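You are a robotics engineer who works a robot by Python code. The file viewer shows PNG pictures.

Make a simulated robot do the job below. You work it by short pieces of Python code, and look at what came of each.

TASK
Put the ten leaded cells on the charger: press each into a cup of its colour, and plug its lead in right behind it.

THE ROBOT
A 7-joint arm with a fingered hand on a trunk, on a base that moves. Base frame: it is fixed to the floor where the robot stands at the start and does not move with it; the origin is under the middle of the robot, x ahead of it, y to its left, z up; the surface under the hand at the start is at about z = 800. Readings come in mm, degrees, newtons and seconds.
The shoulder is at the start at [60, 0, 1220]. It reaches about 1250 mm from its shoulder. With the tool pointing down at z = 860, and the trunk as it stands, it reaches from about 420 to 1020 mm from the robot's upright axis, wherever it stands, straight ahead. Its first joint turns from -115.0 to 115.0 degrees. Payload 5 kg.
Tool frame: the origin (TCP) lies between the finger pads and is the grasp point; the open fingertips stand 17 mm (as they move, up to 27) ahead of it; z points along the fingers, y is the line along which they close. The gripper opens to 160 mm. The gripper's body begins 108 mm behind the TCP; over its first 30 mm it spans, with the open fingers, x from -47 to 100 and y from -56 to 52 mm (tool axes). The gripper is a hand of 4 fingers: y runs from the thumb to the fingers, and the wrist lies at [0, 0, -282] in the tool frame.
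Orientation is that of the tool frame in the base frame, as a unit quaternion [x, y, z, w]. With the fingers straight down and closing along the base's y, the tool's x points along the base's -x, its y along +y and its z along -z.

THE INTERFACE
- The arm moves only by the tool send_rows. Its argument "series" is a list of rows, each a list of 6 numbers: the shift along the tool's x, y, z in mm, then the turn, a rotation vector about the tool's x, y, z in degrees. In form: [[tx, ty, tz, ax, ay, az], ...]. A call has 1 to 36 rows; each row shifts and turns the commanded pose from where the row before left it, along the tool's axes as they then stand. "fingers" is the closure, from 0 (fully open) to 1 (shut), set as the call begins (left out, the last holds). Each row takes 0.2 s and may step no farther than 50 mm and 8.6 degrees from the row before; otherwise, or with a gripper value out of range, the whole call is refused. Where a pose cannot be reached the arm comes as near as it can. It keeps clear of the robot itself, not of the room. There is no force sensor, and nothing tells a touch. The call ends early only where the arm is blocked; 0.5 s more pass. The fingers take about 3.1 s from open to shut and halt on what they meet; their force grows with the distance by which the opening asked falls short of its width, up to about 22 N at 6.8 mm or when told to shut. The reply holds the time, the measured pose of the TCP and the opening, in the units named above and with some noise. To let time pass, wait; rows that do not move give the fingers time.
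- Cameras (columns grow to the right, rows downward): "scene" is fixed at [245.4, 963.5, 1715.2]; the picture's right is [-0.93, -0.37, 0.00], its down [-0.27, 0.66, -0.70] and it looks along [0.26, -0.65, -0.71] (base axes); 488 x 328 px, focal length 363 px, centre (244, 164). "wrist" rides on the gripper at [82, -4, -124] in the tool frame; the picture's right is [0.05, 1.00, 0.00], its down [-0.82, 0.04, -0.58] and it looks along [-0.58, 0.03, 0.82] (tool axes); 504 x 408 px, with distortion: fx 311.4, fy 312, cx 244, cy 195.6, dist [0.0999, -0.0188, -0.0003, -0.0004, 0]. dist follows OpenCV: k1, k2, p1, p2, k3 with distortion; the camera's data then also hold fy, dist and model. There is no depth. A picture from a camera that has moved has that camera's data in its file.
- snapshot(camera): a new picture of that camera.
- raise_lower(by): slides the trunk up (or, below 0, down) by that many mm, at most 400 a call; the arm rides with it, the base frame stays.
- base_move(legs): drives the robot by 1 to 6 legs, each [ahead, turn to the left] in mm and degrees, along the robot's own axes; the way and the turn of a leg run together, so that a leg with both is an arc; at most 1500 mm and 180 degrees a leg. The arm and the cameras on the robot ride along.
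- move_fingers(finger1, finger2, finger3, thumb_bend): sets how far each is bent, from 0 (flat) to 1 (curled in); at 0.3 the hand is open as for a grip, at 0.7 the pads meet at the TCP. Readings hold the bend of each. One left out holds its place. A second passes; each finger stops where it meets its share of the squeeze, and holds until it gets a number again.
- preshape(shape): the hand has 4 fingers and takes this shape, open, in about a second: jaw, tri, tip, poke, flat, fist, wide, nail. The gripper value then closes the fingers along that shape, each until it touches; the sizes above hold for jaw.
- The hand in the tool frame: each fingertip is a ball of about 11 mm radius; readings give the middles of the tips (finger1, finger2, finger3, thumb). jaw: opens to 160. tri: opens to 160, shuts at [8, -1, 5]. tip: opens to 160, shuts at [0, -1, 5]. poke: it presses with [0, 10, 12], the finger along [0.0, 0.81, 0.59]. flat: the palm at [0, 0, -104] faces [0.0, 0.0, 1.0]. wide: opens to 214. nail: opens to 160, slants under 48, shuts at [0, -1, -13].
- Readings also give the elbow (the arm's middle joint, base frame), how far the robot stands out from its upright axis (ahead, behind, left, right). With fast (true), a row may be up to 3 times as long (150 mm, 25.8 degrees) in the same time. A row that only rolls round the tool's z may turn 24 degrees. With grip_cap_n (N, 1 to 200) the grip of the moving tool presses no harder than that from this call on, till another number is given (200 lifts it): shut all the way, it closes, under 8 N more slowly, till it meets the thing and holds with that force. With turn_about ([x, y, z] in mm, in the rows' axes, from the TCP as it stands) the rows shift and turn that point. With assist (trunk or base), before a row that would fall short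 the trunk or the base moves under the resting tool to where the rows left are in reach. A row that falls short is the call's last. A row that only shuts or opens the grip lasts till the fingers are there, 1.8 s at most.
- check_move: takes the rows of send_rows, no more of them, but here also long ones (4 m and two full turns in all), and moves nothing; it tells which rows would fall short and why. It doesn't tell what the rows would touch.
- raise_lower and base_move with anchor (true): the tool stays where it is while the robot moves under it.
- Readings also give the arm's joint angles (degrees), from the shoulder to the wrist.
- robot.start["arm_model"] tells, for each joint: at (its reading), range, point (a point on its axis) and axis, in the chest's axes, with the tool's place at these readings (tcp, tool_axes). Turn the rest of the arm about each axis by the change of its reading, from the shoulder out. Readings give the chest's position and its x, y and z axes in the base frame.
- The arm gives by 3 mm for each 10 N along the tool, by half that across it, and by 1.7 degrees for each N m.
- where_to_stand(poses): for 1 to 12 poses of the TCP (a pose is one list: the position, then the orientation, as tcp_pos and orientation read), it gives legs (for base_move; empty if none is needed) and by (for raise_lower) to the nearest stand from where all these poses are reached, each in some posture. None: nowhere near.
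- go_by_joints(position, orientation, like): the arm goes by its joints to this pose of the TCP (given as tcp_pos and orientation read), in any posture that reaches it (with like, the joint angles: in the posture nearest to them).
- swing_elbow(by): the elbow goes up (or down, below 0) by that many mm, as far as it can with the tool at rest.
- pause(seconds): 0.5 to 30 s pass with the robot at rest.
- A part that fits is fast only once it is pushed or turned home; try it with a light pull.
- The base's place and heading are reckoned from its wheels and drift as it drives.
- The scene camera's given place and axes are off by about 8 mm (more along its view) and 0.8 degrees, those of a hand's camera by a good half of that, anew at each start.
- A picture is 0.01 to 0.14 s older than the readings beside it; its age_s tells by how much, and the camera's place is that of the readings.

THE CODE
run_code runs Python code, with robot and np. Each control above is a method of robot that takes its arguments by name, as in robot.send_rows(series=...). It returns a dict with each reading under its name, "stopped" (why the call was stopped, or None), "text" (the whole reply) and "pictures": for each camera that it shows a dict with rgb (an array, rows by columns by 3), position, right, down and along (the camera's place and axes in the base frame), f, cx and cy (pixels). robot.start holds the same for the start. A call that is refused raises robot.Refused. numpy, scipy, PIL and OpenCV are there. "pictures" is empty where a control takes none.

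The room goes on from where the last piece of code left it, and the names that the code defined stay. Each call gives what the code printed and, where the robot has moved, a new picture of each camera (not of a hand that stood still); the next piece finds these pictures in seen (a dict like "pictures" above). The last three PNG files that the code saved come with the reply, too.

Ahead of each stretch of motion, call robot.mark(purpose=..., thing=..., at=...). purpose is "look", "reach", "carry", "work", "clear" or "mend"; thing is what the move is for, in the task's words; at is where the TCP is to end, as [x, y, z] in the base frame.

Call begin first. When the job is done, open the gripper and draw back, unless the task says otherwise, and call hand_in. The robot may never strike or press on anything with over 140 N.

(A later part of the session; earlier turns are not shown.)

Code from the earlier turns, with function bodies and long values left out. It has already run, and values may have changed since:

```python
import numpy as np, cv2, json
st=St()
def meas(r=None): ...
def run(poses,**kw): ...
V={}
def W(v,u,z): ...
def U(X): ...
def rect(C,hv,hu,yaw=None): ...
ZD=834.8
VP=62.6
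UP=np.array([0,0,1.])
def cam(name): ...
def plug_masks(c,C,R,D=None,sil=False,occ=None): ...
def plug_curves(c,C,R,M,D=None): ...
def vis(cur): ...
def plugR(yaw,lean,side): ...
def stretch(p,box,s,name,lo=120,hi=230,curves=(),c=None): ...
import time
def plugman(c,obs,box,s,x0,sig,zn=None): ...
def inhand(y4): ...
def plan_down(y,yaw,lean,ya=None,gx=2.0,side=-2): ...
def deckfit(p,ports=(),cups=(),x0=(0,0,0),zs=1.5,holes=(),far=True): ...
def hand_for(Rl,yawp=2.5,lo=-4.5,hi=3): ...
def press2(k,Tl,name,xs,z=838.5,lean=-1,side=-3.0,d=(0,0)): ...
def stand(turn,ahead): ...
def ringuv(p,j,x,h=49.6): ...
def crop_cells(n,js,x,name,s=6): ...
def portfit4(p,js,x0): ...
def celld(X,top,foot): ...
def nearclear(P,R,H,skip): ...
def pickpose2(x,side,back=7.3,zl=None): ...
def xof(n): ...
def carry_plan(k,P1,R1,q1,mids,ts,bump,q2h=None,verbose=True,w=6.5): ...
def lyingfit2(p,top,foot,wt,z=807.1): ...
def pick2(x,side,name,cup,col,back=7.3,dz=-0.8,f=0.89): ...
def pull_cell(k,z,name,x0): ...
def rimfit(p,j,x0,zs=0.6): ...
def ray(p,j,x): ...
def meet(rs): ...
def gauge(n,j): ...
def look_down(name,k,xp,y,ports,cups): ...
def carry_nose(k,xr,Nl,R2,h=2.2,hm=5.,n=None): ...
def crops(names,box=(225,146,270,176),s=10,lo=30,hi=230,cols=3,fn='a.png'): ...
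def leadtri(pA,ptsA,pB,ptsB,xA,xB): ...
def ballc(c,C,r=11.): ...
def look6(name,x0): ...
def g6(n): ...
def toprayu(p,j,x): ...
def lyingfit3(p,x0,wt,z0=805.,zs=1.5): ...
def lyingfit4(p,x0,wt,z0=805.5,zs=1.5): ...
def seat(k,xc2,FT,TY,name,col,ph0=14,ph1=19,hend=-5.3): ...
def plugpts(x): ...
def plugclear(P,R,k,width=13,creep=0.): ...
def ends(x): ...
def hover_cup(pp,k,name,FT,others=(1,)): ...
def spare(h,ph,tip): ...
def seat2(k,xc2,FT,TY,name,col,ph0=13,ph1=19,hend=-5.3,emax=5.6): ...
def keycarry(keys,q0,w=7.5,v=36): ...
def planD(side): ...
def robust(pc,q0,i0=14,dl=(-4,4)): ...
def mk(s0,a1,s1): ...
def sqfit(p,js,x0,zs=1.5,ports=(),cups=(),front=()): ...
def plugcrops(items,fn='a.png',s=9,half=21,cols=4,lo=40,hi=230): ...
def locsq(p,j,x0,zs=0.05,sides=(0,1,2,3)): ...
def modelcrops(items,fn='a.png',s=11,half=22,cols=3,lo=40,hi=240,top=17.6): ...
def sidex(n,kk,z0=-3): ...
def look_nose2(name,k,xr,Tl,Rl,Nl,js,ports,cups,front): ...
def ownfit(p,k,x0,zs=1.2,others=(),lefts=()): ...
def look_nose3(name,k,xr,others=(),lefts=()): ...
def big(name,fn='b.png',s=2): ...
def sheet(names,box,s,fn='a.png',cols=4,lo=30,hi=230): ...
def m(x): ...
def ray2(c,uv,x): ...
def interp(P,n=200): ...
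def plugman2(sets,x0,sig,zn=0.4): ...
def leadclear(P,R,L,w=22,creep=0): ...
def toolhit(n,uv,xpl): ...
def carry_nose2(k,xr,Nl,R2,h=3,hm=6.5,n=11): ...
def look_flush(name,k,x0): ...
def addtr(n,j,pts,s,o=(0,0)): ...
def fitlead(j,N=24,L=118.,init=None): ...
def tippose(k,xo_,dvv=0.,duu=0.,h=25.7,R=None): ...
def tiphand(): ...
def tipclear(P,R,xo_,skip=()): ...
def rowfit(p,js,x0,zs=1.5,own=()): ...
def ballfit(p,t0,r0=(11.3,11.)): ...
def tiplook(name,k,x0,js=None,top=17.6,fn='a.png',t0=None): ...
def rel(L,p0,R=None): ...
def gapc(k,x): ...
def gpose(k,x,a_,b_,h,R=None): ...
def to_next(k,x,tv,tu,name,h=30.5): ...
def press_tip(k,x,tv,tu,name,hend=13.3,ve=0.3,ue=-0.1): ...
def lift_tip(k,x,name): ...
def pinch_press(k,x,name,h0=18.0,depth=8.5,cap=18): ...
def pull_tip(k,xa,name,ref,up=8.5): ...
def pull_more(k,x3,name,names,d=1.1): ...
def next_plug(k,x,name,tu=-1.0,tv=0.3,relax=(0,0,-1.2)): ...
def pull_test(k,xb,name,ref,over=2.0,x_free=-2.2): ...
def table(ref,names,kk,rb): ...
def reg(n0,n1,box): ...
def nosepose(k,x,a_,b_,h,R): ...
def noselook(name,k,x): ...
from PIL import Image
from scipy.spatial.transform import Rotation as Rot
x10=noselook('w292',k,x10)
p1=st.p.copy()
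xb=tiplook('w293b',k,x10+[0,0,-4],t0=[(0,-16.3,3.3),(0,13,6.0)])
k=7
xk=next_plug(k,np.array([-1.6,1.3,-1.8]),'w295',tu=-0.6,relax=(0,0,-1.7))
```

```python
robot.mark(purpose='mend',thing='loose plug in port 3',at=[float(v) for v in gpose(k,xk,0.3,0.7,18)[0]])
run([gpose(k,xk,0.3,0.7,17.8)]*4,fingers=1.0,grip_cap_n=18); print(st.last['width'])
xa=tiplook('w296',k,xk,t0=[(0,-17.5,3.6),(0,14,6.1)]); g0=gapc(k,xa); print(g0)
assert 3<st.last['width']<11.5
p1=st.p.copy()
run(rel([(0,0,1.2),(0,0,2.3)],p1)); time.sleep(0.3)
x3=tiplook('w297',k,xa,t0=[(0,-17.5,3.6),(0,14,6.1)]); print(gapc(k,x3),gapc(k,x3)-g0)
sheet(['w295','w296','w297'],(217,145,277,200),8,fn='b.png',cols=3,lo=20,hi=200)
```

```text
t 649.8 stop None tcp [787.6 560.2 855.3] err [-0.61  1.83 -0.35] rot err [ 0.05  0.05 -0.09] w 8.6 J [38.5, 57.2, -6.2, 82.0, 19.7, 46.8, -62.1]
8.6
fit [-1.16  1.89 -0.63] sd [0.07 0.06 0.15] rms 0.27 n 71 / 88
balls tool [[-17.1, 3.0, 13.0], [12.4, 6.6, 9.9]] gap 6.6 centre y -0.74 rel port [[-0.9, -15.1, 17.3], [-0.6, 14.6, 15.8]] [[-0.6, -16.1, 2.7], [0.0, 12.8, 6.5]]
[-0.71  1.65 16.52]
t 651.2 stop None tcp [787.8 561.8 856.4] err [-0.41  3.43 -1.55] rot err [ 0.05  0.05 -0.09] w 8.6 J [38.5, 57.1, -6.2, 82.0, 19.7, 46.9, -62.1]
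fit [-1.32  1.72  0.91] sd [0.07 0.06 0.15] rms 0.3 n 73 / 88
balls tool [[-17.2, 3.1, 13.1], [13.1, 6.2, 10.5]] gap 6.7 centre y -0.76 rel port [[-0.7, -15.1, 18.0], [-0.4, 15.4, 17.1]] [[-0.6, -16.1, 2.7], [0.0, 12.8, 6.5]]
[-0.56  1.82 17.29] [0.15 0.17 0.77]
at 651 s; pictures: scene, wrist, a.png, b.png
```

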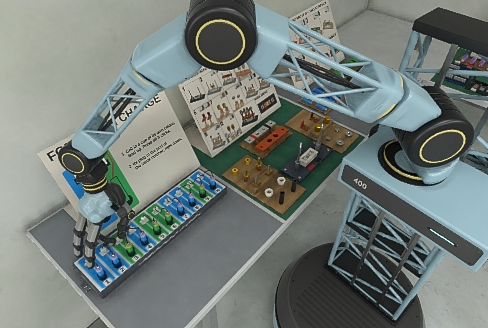

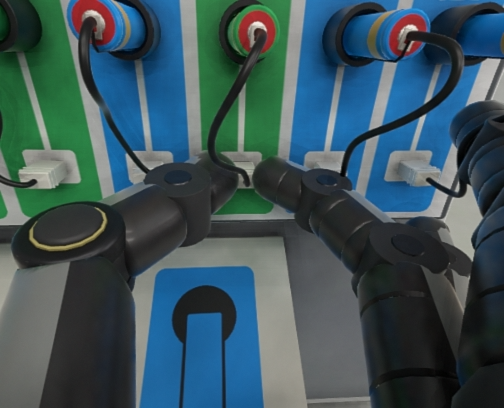

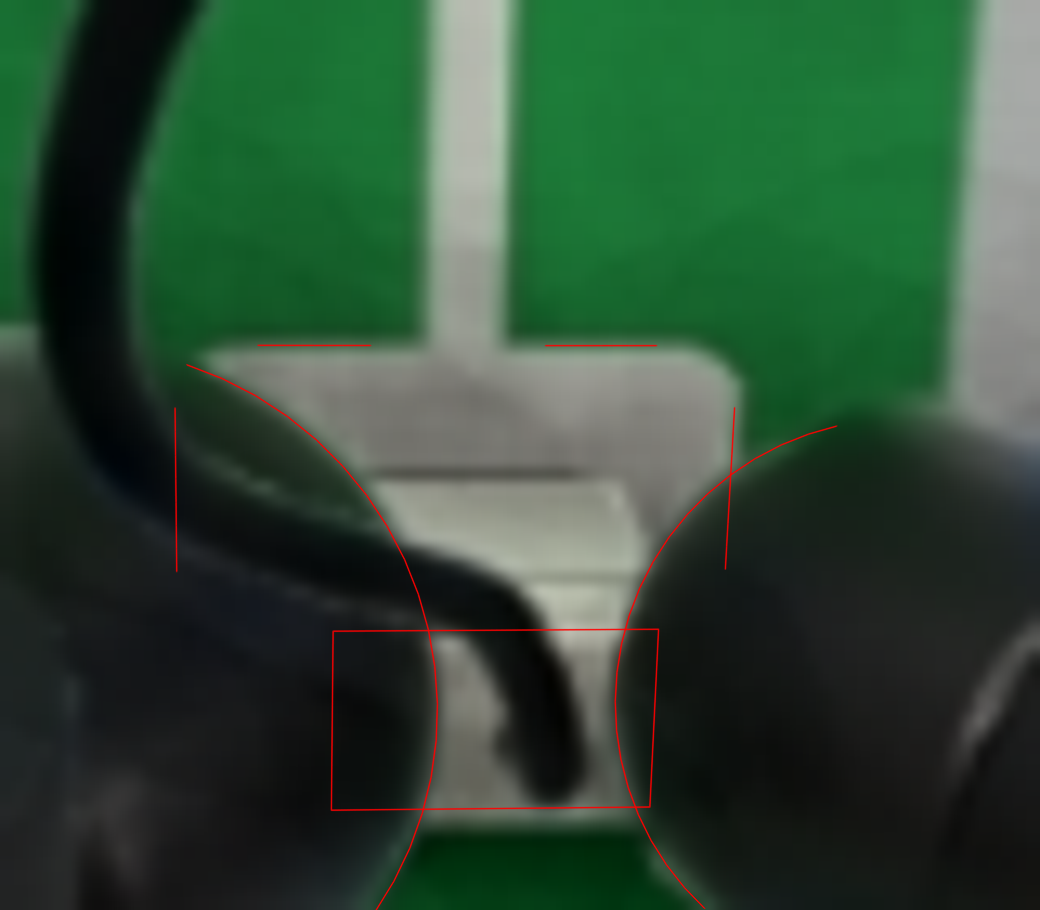

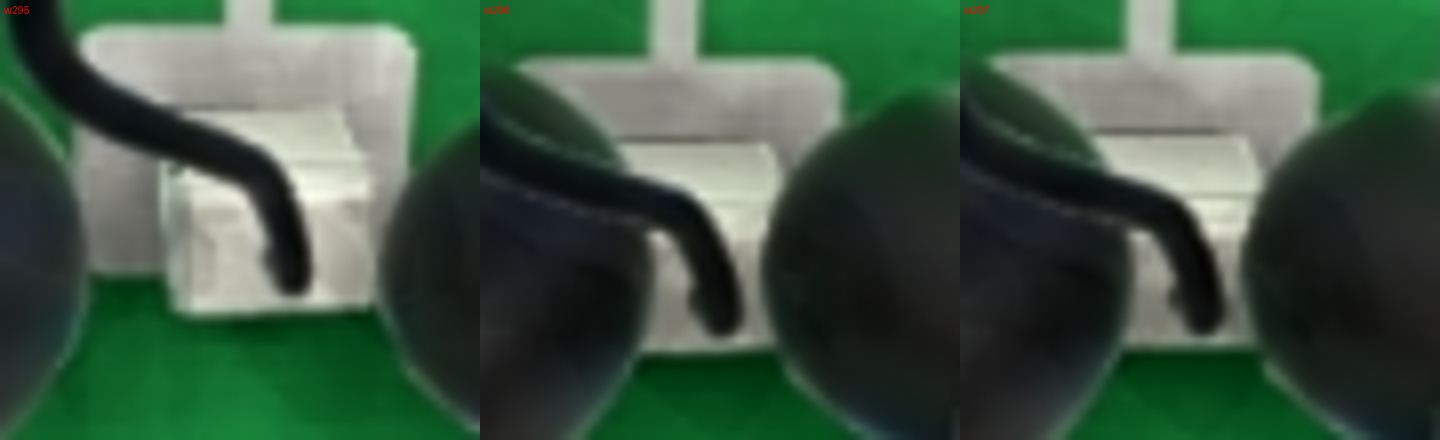

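```python
p1=st.p.copy(); g1=gapc(k,x3)
run(rel([(0,-0.7,0),(0,-1.3,0)],p1)); time.sleep(0.4)
x4=tiplook('w298',k,x3,t0=[(0,-17.5,3.6),(0,14,6.1)]); print(gapc(k,x4),gapc(k,x4)-g1)
sheet(['w296','w297','w298'],(217,145,277,200),8,fn='b.png',cols=3,lo=20,hi=200)
```

```text
t 651.9 stop None tcp [787.8 559.1 857.6] err [-0.    1.97 -0.35] rot err [-0.06  0.07 -0.1 ] w 8.6 J [38.6, 56.9, -6.1, 82.3, 19.7, 46.8, -62.2]
fit [-1.37  1.58 -0.33] sd [0.07 0.06 0.16] rms 0.35 n 72 / 88
balls tool [[-16.4, 3.9, 12.4], [12.4, 6.8, 9.8]] gap 6.7 centre y -0.71 rel port [[-0.8, -15.4, 18.5], [-0.4, 13.5, 17.7]] [[-0.6, -16.1, 2.7], [0.0, 12.8, 6.5]]
[-0.5   0.66 18.52] [ 0.06 -1.16  1.23]
at 652 s; pictures: scene, wrist, a.png, b.png
```

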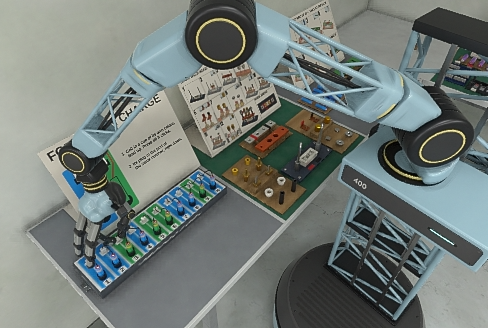

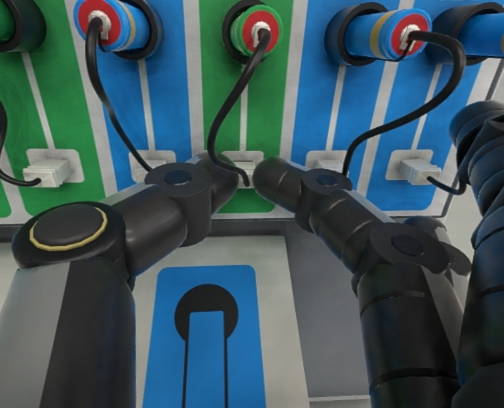

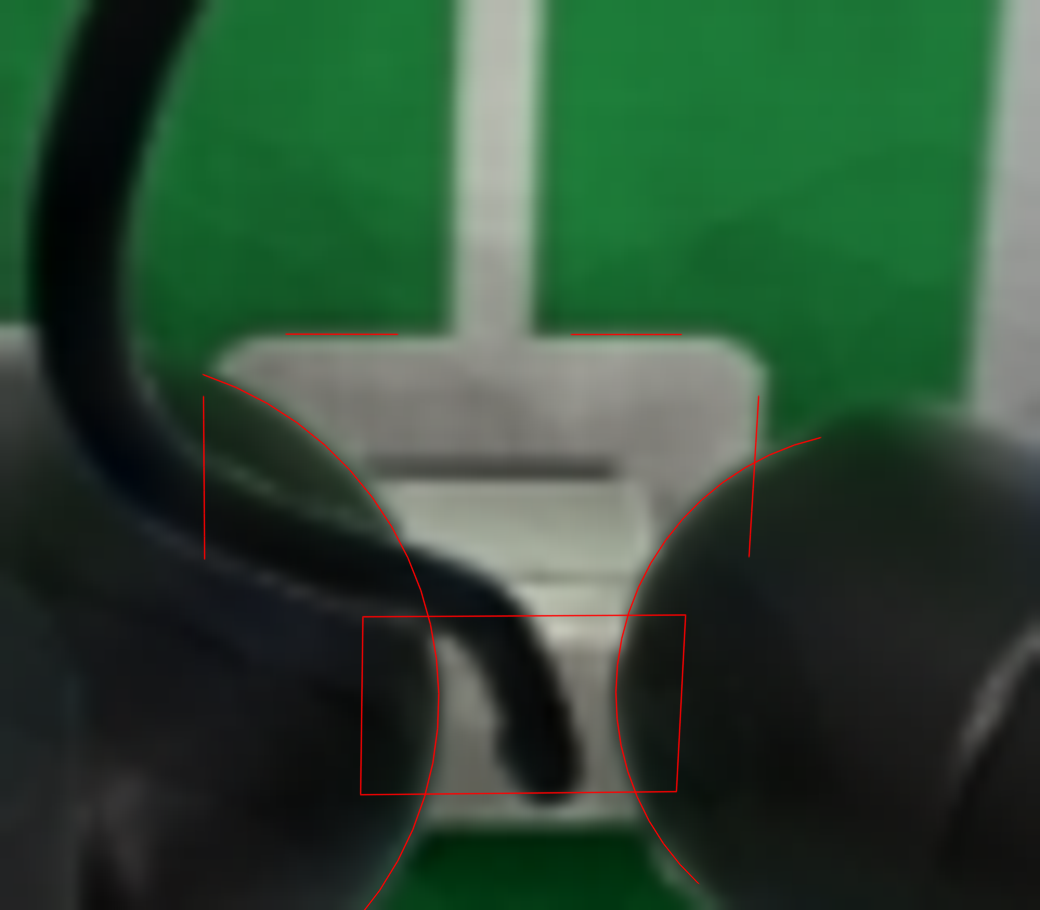

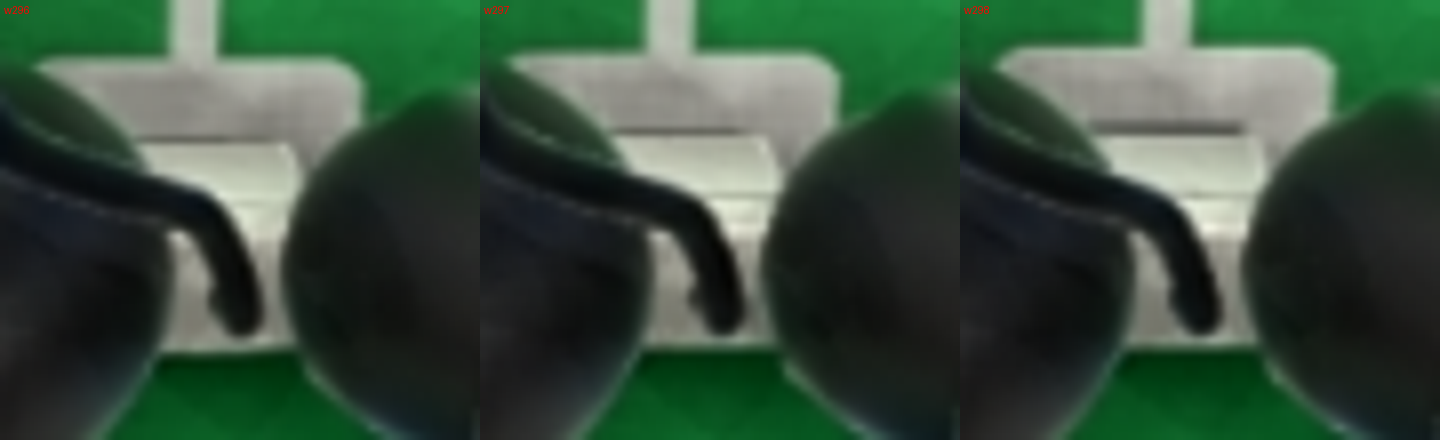

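```python
p1=st.p.copy()
robot.mark(purpose='mend',thing='lift the loose plug clear of port 3',at=[float(v) for v in p1+UP*5.3])
run(rel([(0,-0.2,2.5),(0,-0.2,5.3)],p1)); time.sleep(0.3)
x7=tiplook('w299',k,x4+[0,0,-1.5],top=26.6,t0=[(0,-16.5,3.6),(0,13.5,6.1)]); print(gapc(k,x7),st.last['width'])
stretch(V['w299'],(215,135,275,195),16,'b.png',20,200)
```

```text
t 652.7 stop None tcp [787.1 558.6 865.6] err [-0.64  1.66  2.35] rot err [ 0.05  0.05 -0.09] w 8.6 J [38.5, 56.4, -6.2, 82.4, 19.5, 47.3, -62.0]
fit [-1.64  1.94 -1.89] sd [0.07 0.06 0.17] rms 0.3 n 81 / 88
balls tool [[-16.1, 4.4, 12.1], [12.6, 6.9, 9.9]] gap 6.7 centre y -0.66 rel port [[-0.6, -15.6, 24.9], [-0.1, 13.2, 24.4]] [[-0.6, -16.1, 2.7], [0.0, 12.8, 6.5]]
[-0.23  0.1  25.39] 8.6
at 653 s; pictures: scene, wrist, a.png, b.png
```

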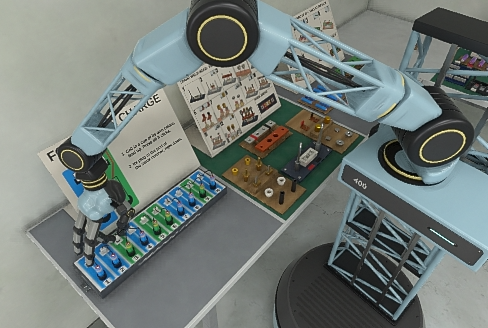

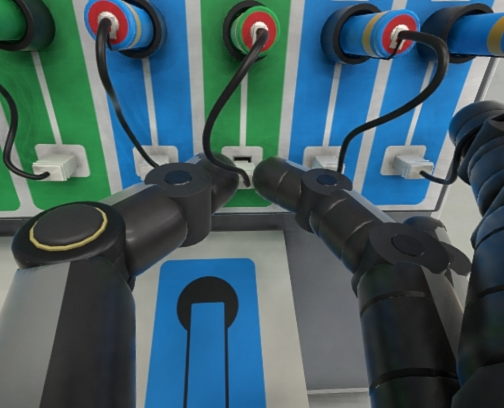

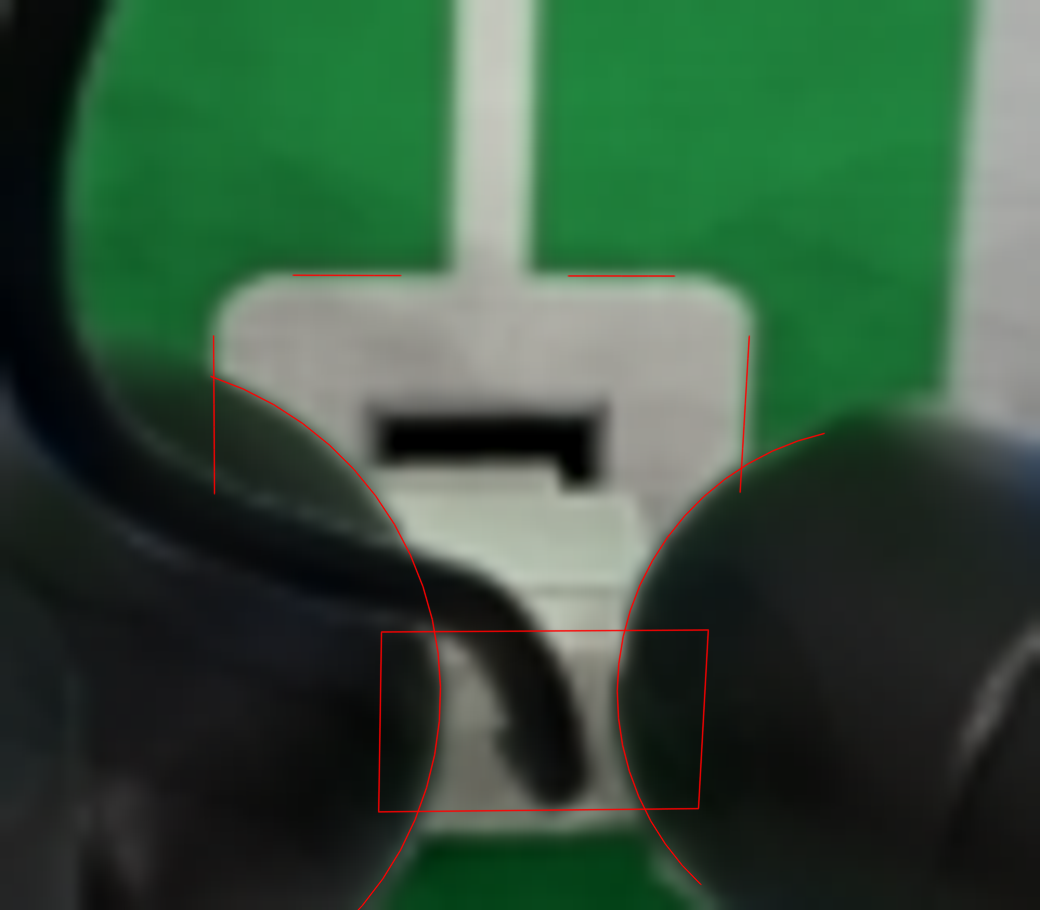

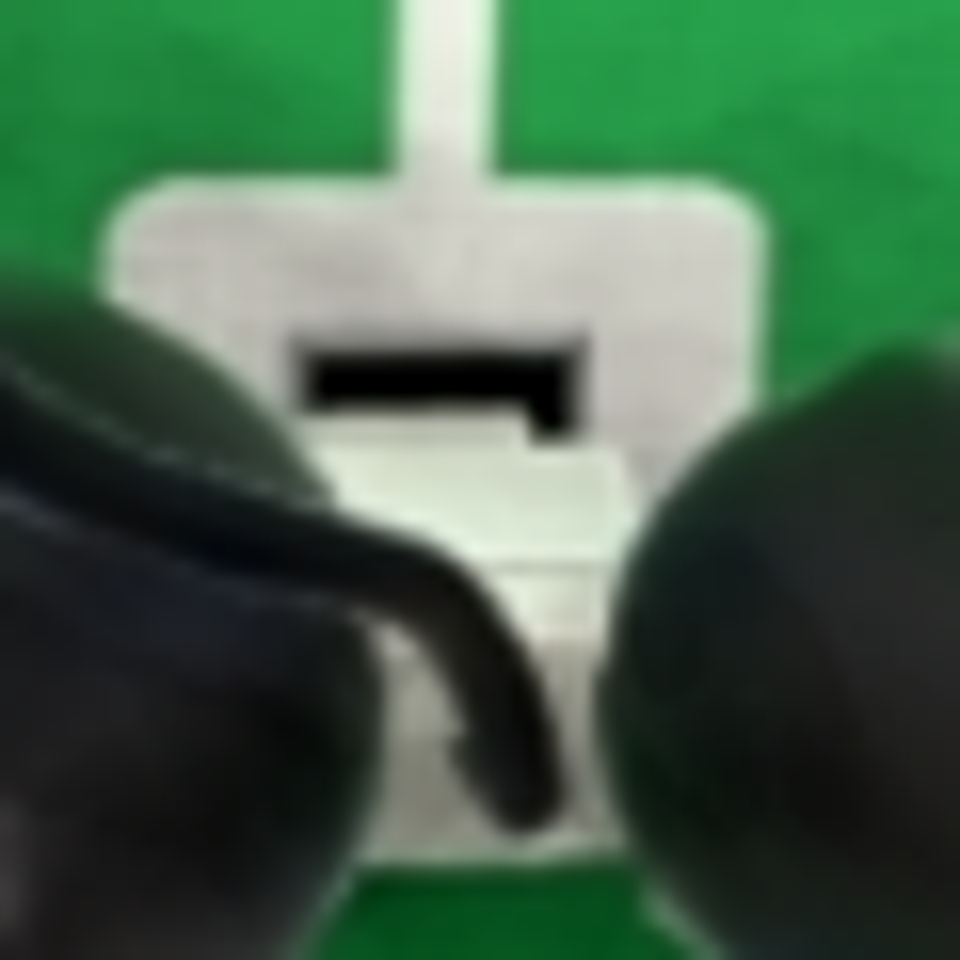

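```python
c=cam(V['w299'])
y6=plugman(c,{'noseR':(527,412),'shR':(612,449),'tf':(None,645),'tb':(None,862),'lead':(485,752)},(215,135),16,np.r_[x7+[VP+1,46*k-0.3,ZD+26.6],0,0,0],[2,2,.7,3,8,6])
print(y6[:3]-x7-[VP,46*k,ZD])
Nl,Tl,Rl=inhand(y6); print(Nl,Tl)
Rh=plugR(0,0,0)@Rl.T
print('turn needed',Rot.from_matrix(st.R.T@Rh).as_rotvec(degrees=True))
Cq,Rq=W(*y6[:3]),plugR(*y6[3:])
stretch(V['w299'],(215,135,275,195),16,'a.png',20,200,curves=vis(plug_curves(c,Cq,Rq,plug_masks(c,Cq,Rq)))+[rect(W(*(x7+[VP,46*k,ZD])),3.3,4.85)],c=c)
print('nose rel port',U(st.p+st.R@Nl)-x7-[VP,46*k,ZD])
```

```text
[ 61.84 323.5  859.44  -0.35  -0.83   1.19] [-0.   0.1  0.1 -0.2 -0.4  0.2 -0.   0.3 -0.1 -0.1 -0.1 -0.1 -0.1  0.2]
[ 0.88 -0.43 26.54]
[-4.98 -2.94 26.91] [-0.93 -0.83  3.66]
turn needed [-1.11  0.88 -0.48]
nose rel port [ 1.22 -0.93  2.84]
at 653 s; pictures: a.png
```

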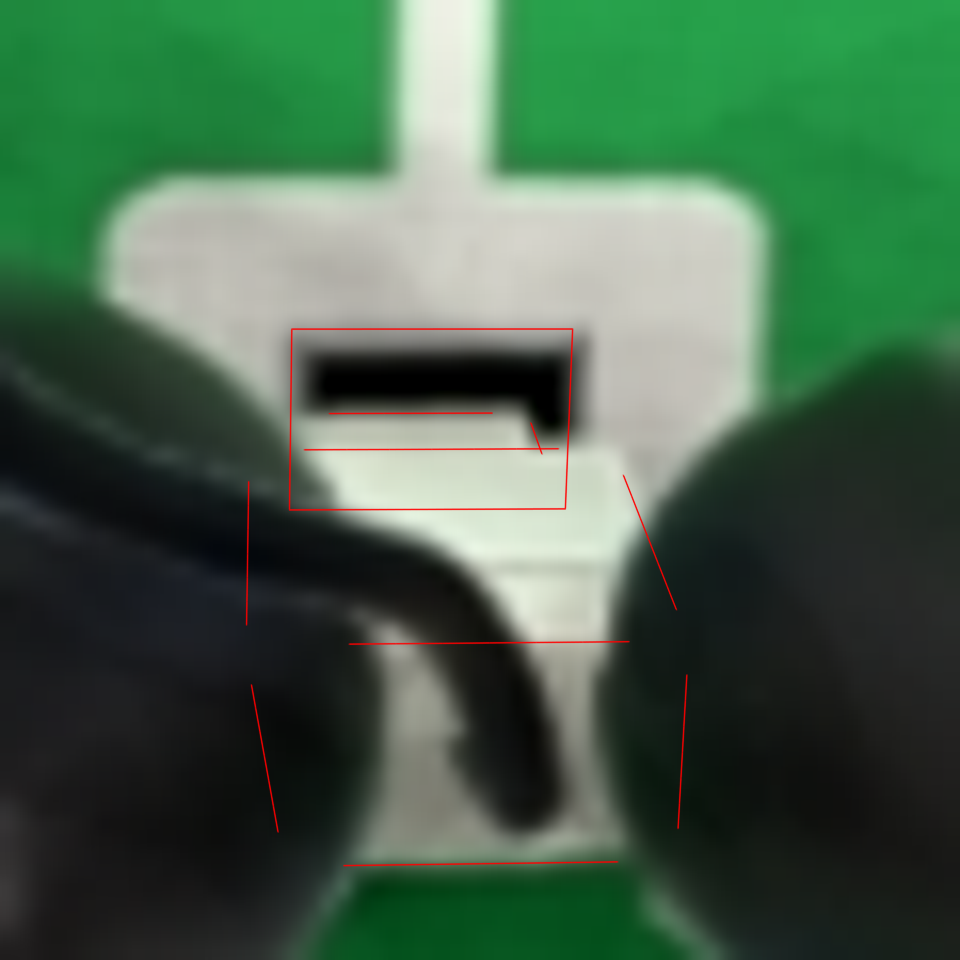

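```python
p1=st.p.copy()
robot.mark(purpose='mend',thing='put the plug into port 3 afresh',at=[float(v) for v in p1-UP*6.5])
run(rel([(-0.7,1.0,-0.9),(-0.8,1.15,-1.9),(-0.8,1.15,-4),(-0.8,1.15,-6.5)],p1)); time.sleep(0.3)
x8=noselook('w300a',k,x7); print(st.last['fingertips'])
```

```text
t 653.8 stop None tcp [787.9 560.8 860.3] err [0.56 2.51 3.55] rot err [ 0.05  0.05 -0.09] w 8.5 J [38.5, 56.8, -6.1, 82.2, 19.6, 47.0, -62.0]
fit [-1.63  2.04 -3.81] sd [0.07 0.06 0.16] rms 0.29 n 72 / 88
balls tool [[-16.1, 4.1, 12.2], [12.8, 6.8, 9.9]] gap 6.7 centre y -0.52 rel port [[-1.3, -14.6, 20.6], [-0.9, 14.4, 20.0]] [[-0.6, -16.1, 2.7], [0.0, 12.8, 6.5]]
nose rel port [ 0.41  0.12 -1.74] hand [-1.04  1.15 20.8 ] [-0.24  2.56  3.55]
[[29.8, 94.6, 3.1], [0.0, 12.8, 6.5], [-29.3, 95.2, 4.4], [-0.6, -16.1, 2.7]]
at 654 s; pictures: scene, wrist, a.png
```

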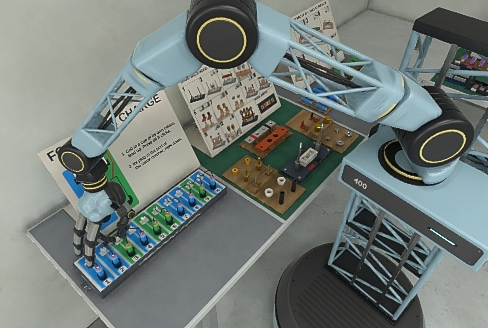

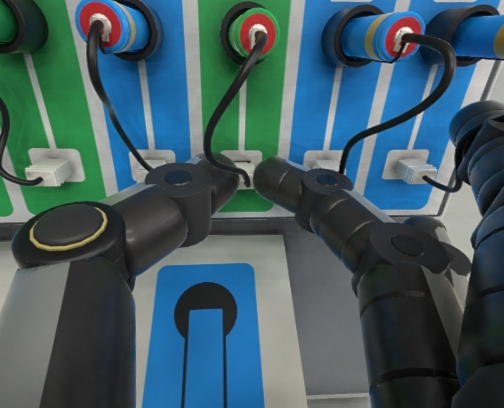

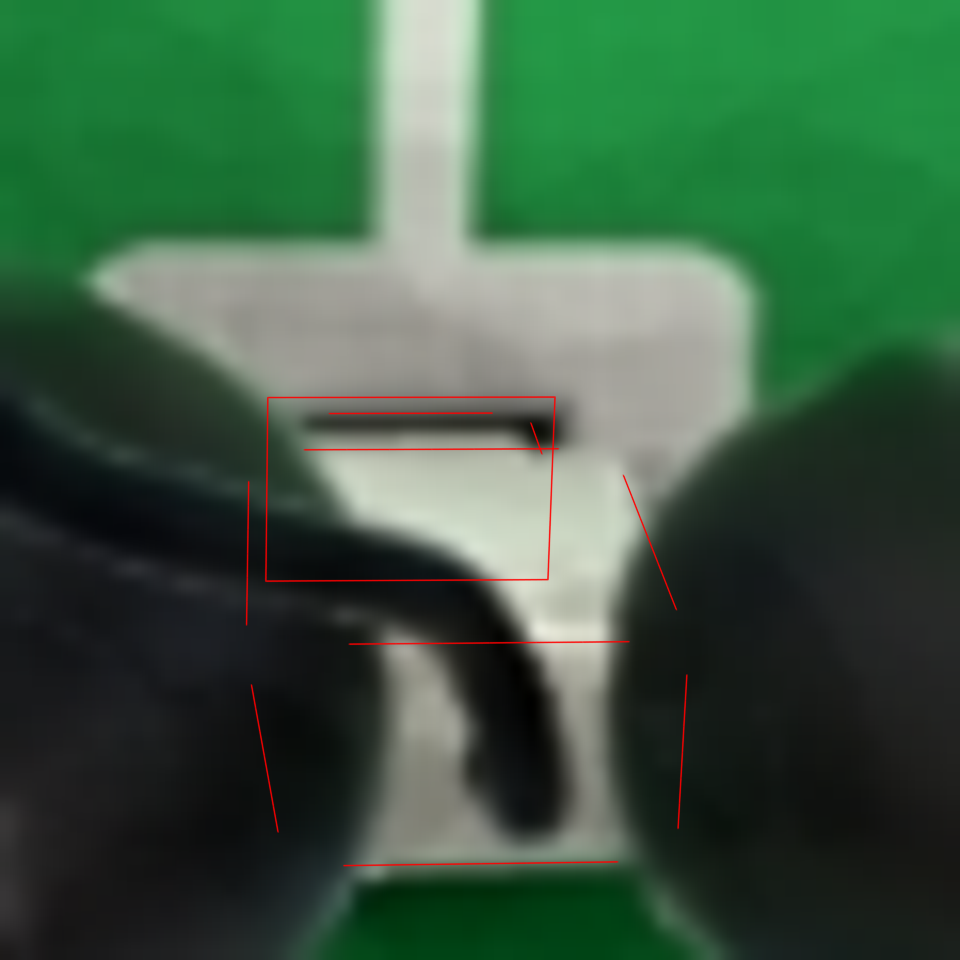

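```python
p1=st.p.copy()
robot.mark(purpose='work',thing='press the plug in port 3 home',at=[float(v) for v in p1-UP*11])
run(rel([(0.15,-0.1,-3),(0.3,-0.2,-7),(0.3,-0.2,-11)],p1)); time.sleep(0.3)
xb=tiplook('w300b',k,x8+[0,0,-4],t0=[(0,-16.3,3.3),(0,13,6.0)]); print('pressed',gapc(k,xb),U(meas()[0])-U(st.p),'force %.0f'%((-1.9-xb[2])/.3),st.last['width'])
sheet(['w300a','w300b'],(217,145,277,200),9,fn='b.png',cols=2,lo=20,hi=200)
```

```text
t 654.7 stop None tcp [786.1 560.5 853.4] err [-1.46  2.5   7.65] rot err [-0.08 -0.04 -0.11] w 9.5 J [38.6, 57.4, -6.0, 82.1, 19.6, 46.4, -62.1]
fit [-1.51  2.02 -8.1 ] sd [0.07 0.06 0.15] rms 0.3 n 70 / 88
balls tool [[-16.1, 2.5, 12.9], [13.5, 6.6, 10.3]] gap 6.3 centre y 0.06 rel port [[-0.9, -14.8, 15.4], [-0.7, 15.0, 13.5]] [[0.0, -15.5, 3.4], [0.0, 12.8, 6.5]]
pressed [-0.86  0.97 14.09] [-2.16  1.92  7.65] force 21 9.5
at 655 s; pictures: scene, wrist, a.png, b.png
```

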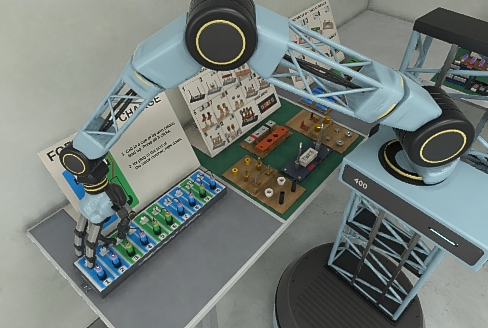

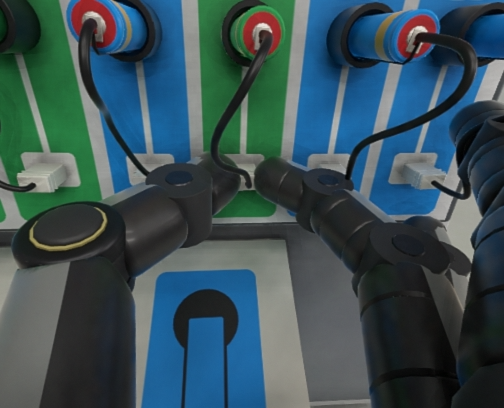

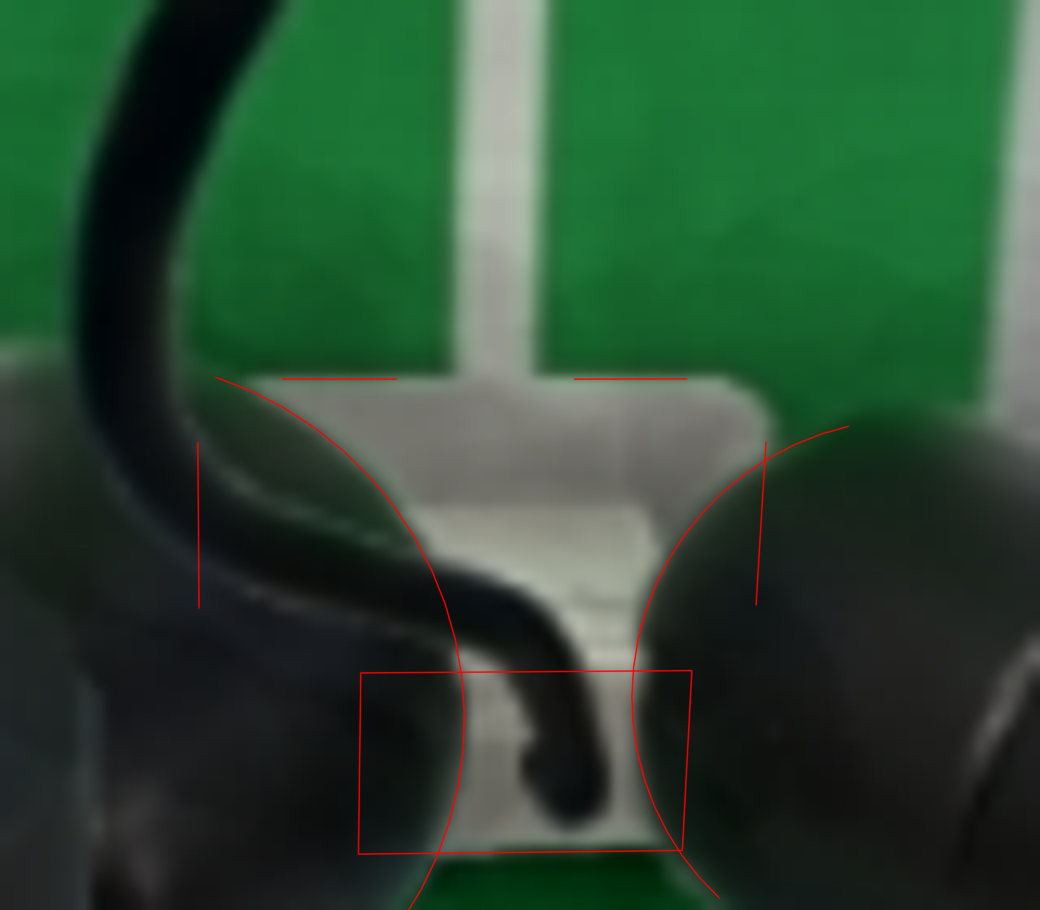

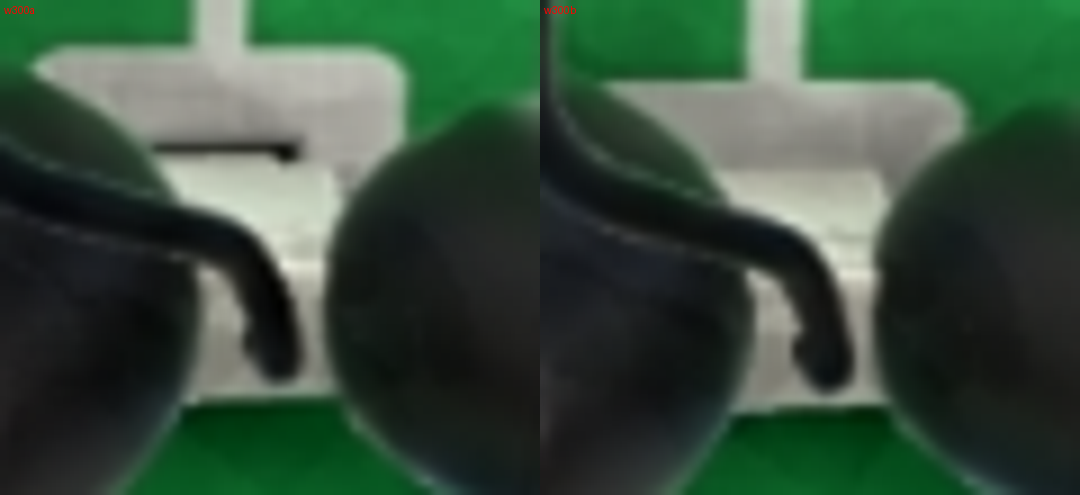

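```python
def pull_test(k,xb,name,ref,over=2.0,x_free=-2.2,lat=(0,0)):
    hb=gapc(k,xb)[2]; hc=hb+(xb[2]-x_free); F=(x_free-xb[2])/.3; hn=hb+0.065*F
    up=hn+over-hc; p1=st.p.copy()
    robot.mark(purpose='work',thing='light pull on the plug in port %d'%(10-k),at=[float(v) for v in p1+UP*up])
    run(rel([(lat[0]*.6,lat[1]*.6,up*.42),(lat[0],lat[1],up*.78),(lat[0],lat[1],up)],p1)); time.sleep(0.3)
    x3=tiplook(name,k,np.r_[xb[:2],x_free+1],t0=[(0,-17.3,3.6),(0,14,6.2)]); g=gapc(k,x3)
    print('pressed h %.2f at %.0f N; no-load h %.2f; a free plug would give %.2f; now %.2f'%(hb,F,hn,hn+over,g[2]),g,'reading err',U(meas()[0])-U(st.p))
    sheet([ref+'a',ref+'b',name],(217,145,277,200),8,fn='b.png',cols=3,lo=20,hi=200); return x3
x3=pull_test(k,xb,'w301','w300',over=2.1,x_free=-1.9,lat=(0.1,-0.4))
```

```text
t 655.4 stop None tcp [786.7 560.7 855.1] err [-0.83  3.11 -0.29] rot err [-0.06  0.07 -0.1 ] w 8.9 J [38.7, 57.1, -5.9, 82.3, 19.5, 46.5, -62.1]
fit [-1.06  1.74  0.42] sd [0.07 0.06 0.15] rms 0.27 n 67 / 88
balls tool [[-16.6, 2.7, 13.0], [13.1, 6.5, 10.2]] gap 6.5 centre y -0.33 rel port [[-1.3, -15.4, 16.3], [-1.1, 14.5, 14.6]] [[0.1, -15.7, 3.0], [0.0, 12.8, 6.5]]
pressed h 14.09 at 21 N; no-load h 15.43; a free plug would give 17.53; now 15.21 [-1.21  0.85 15.21] reading err [-1.75  2.7  -0.29]
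at 655 s; pictures: scene, wrist, a.png, b.png
```

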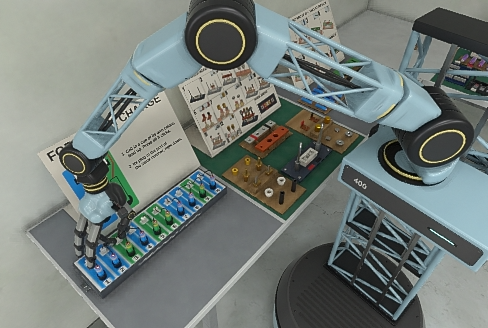

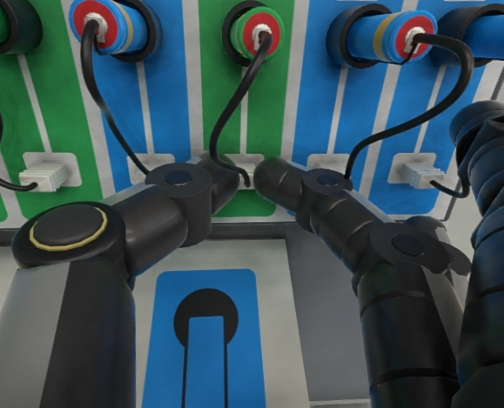

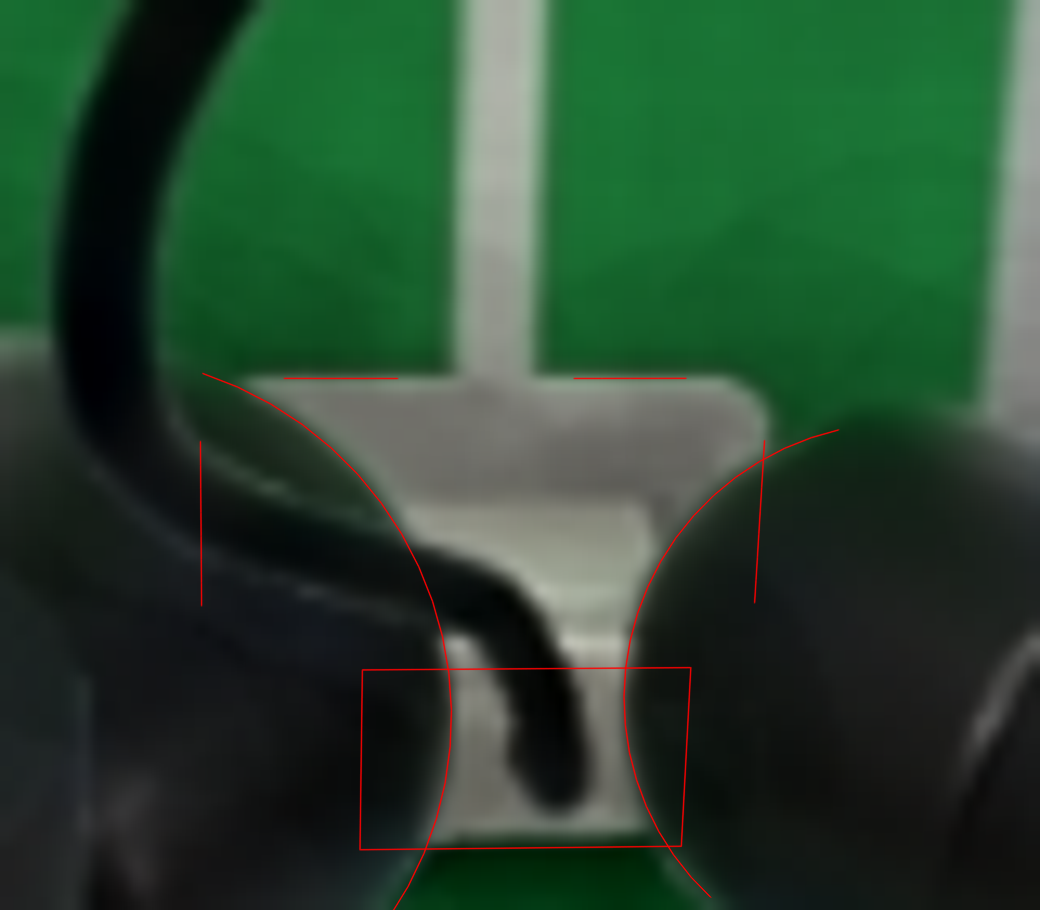

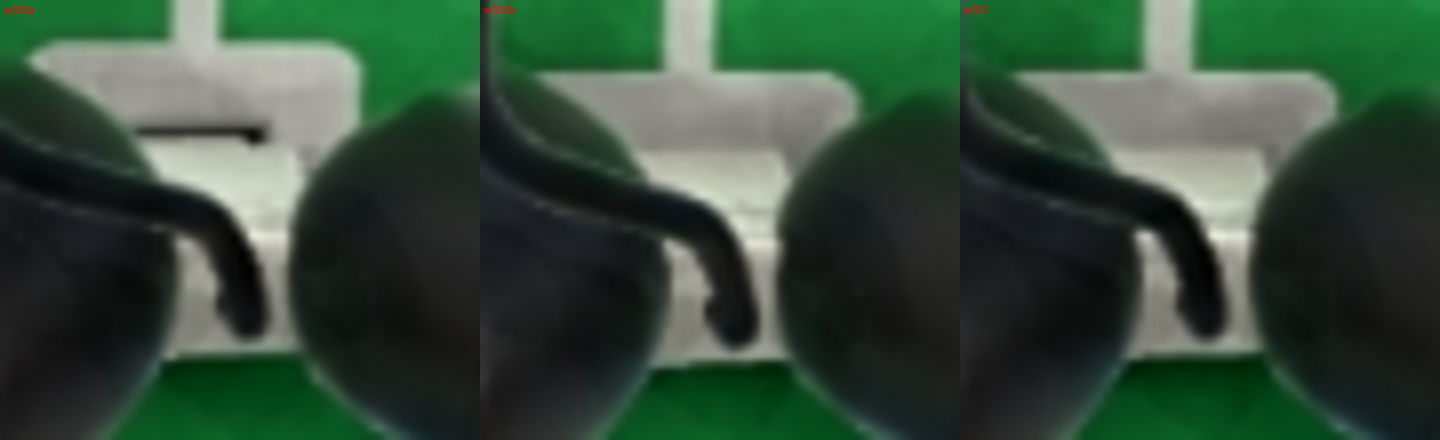

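```python
k=8
xk=next_plug(k,np.array([-1.7,2.2,-1.9]),'w302',tu=-0.6,relax=(0.3,0,-2.0))
Image.fromarray(np.clip(V['w302']['rgb'],0,255).astype(np.uint8)).resize((1008,816),Image.LANCZOS).save('b.png')
```

```text
t 656.6 stop None tcp [787.2 558.5 855.1] err [-0.62  1.    1.71] rot err [ 0.05  0.05 -0.09] w 18.3 J [38.7, 57.1, -6.0, 82.2, 19.5, 46.7, -62.1]
t 659.1 stop None tcp [802.6 602.4 858.2] err [0.27 2.29 1.75] rot err [ 0.05  0.05 -0.09] w 17.8 J [36.0, 59.9, -6.8, 75.7, 19.8, 50.0, -59.0]
fit [-1.92  1.84 -1.78] sd [0.1  0.05 0.23] rms 0.25 n 58 / 70
balls tool [[-21.6, 3.1, 12.9], [18.4, 6.7, 9.8]] gap 17.3 centre y -0.04 rel port [[0.2, -21.5, 18.9], [0.8, 18.7, 18.1]] [[-0.3, -21.0, 3.4], [0.0, 18.7, 5.7]]
gap centre rel port [ 0.52 -0.24 18.48] [[29.9, 124.0, -14.7], [0.0, 18.7, 5.7], [-30.0, 124.6, -14.5], [-0.3, -21.0, 3.4]]
at 659 s; pictures: scene, wrist, a.png, b.png
```

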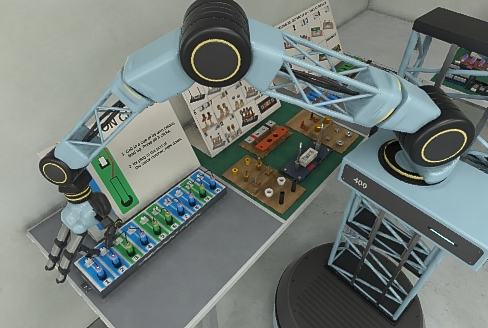

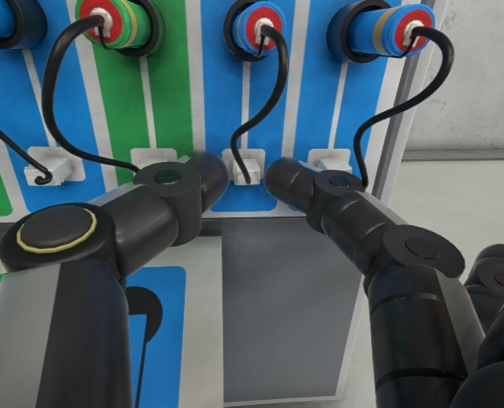

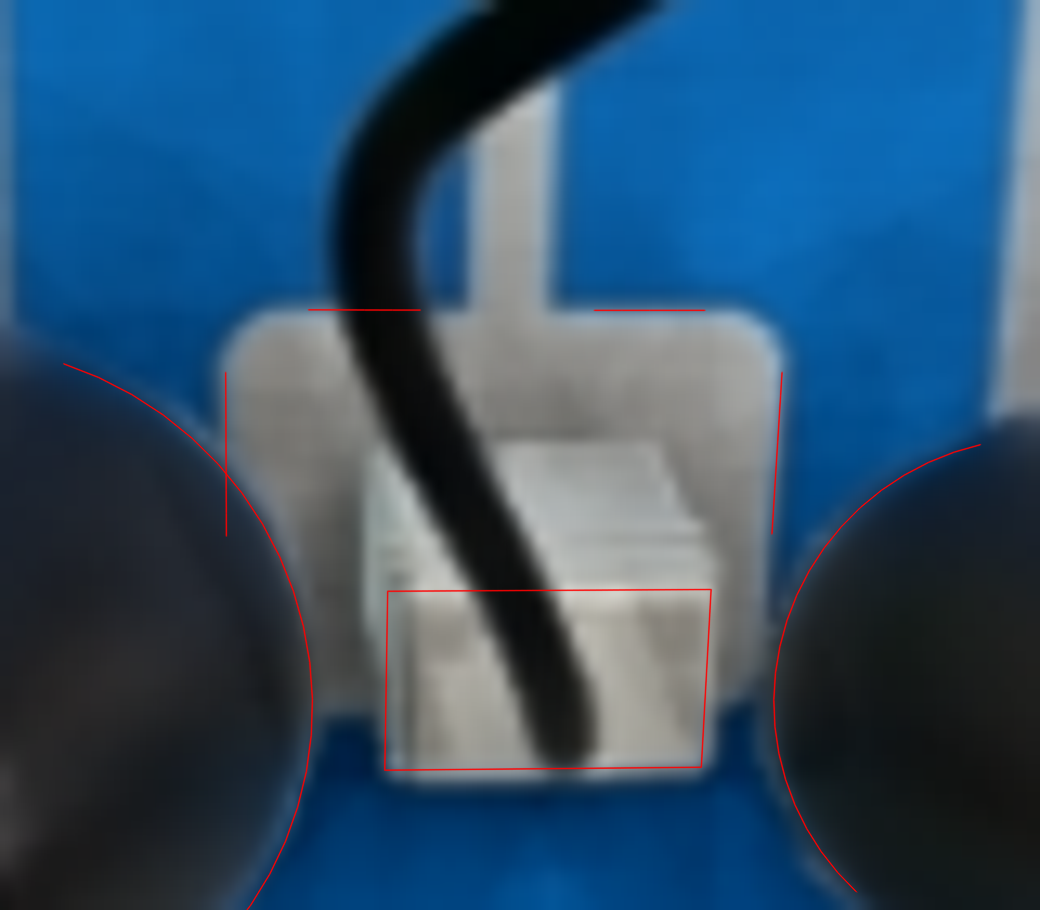

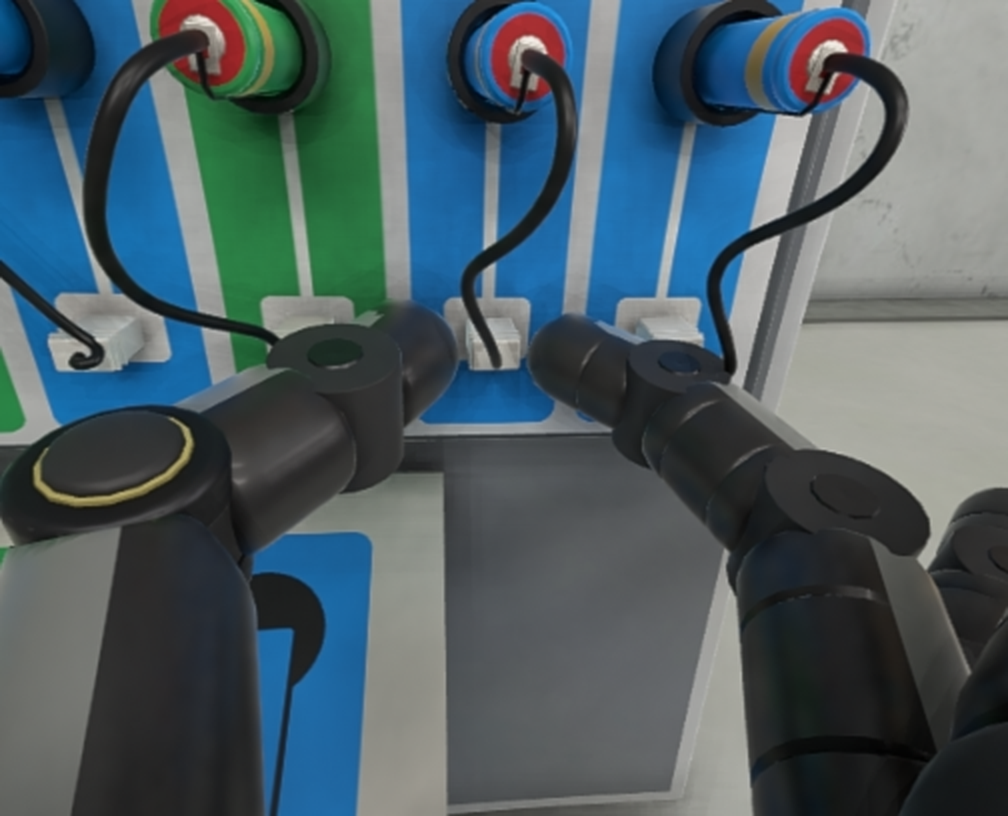

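```python
robot.mark(purpose='mend',thing='plug in port 2, to press it home again',at=[float(v) for v in gpose(k,xk,0.1,0.2,18)[0]])
P0,R0=gpose(k,xk,0.0,0.2,17.6)
run([(P0,R0)]*4,fingers=1.0,grip_cap_n=18); w0=st.last['width']
xa=tiplook('w303a',k,xk,t0=[(0,-17.5,3.6),(0,14,6.1)]); g=gapc(k,xa); print('pinched',g,w0)
assert 3<w0<11.5 and abs(g[0])<2 and abs(g[1]-0.3)<2
dv_,du_=np.clip(-0.3-g[0],-1,1)*.7,np.clip(0.5-g[1],-1,1)*.7
depth=9
robot.mark(purpose='work',thing='press the plug in port 2 home',at=[float(v) for v in P0-UP*depth])
run(rel([(dv_*.6,du_*.6,-depth/3),(dv_,du_,-depth*2/3),(dv_,du_,-depth)],P0)); time.sleep(0.2)
xb=tiplook('w303b',k,xa+[0,0,-6],t0=[(0,-17.3,3.3),(0,14,6.0)]); print('pressed',gapc(k,xb),U(meas()[0])-U(st.p),'force %.0f'%((-1.8-xb[2])/.3))
sheet(['w303a','w303b'],(217,145,277,200),9,fn='b.png',cols=2,lo=20,hi=200)
```

```text
t 660.4 stop None tcp [800.7 603.8 857.6] err [-1.27  3.12  2.02] rot err [ 0.05  0.05 -0.09] w 9.0 J [36.0, 59.9, -6.8, 75.8, 19.8, 49.9, -58.9]
fit [-1.16  1.6  -2.23] sd [0.1  0.06 0.24] rms 0.24 n 50 / 70
balls tool [[-16.9, 2.4, 13.3], [12.7, 6.6, 9.7]] gap 6.6 centre y -0.32 rel port [[-0.8, -16.2, 19.5], [-0.6, 13.6, 17.3]] [[0.0, -16.0, 2.8], [0.2, 12.7, 6.4]]
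pinched [-0.76  0.44 18.05] 9.0
t 661.5 stop None tcp [803.  603.2 853.8] err [0.71 2.58 7.22] rot err [-0.19 -0.02 -0.23] w 9.2 J [36.1, 60.3, -6.6, 75.5, 19.9, 49.8, -59.0]
fit [-1.34  1.86 -8.6 ] sd [0.09 0.06 0.23] rms 0.24 n 49 / 70
balls tool [[-16.1, 2.4, 13.1], [13.2, 6.5, 9.9]] gap 6.3 centre y 0.12 rel port [[-0.3, -15.6, 16.9], [-0.1, 13.9, 14.9]] [[0.6, -14.9, 3.5], [0.2, 12.7, 6.4]]
pressed [-0.26  0.22 15.42] [-0.13  2.67  7.22] force 23
at 661 s; pictures: scene, wrist, a.png, b.png
```

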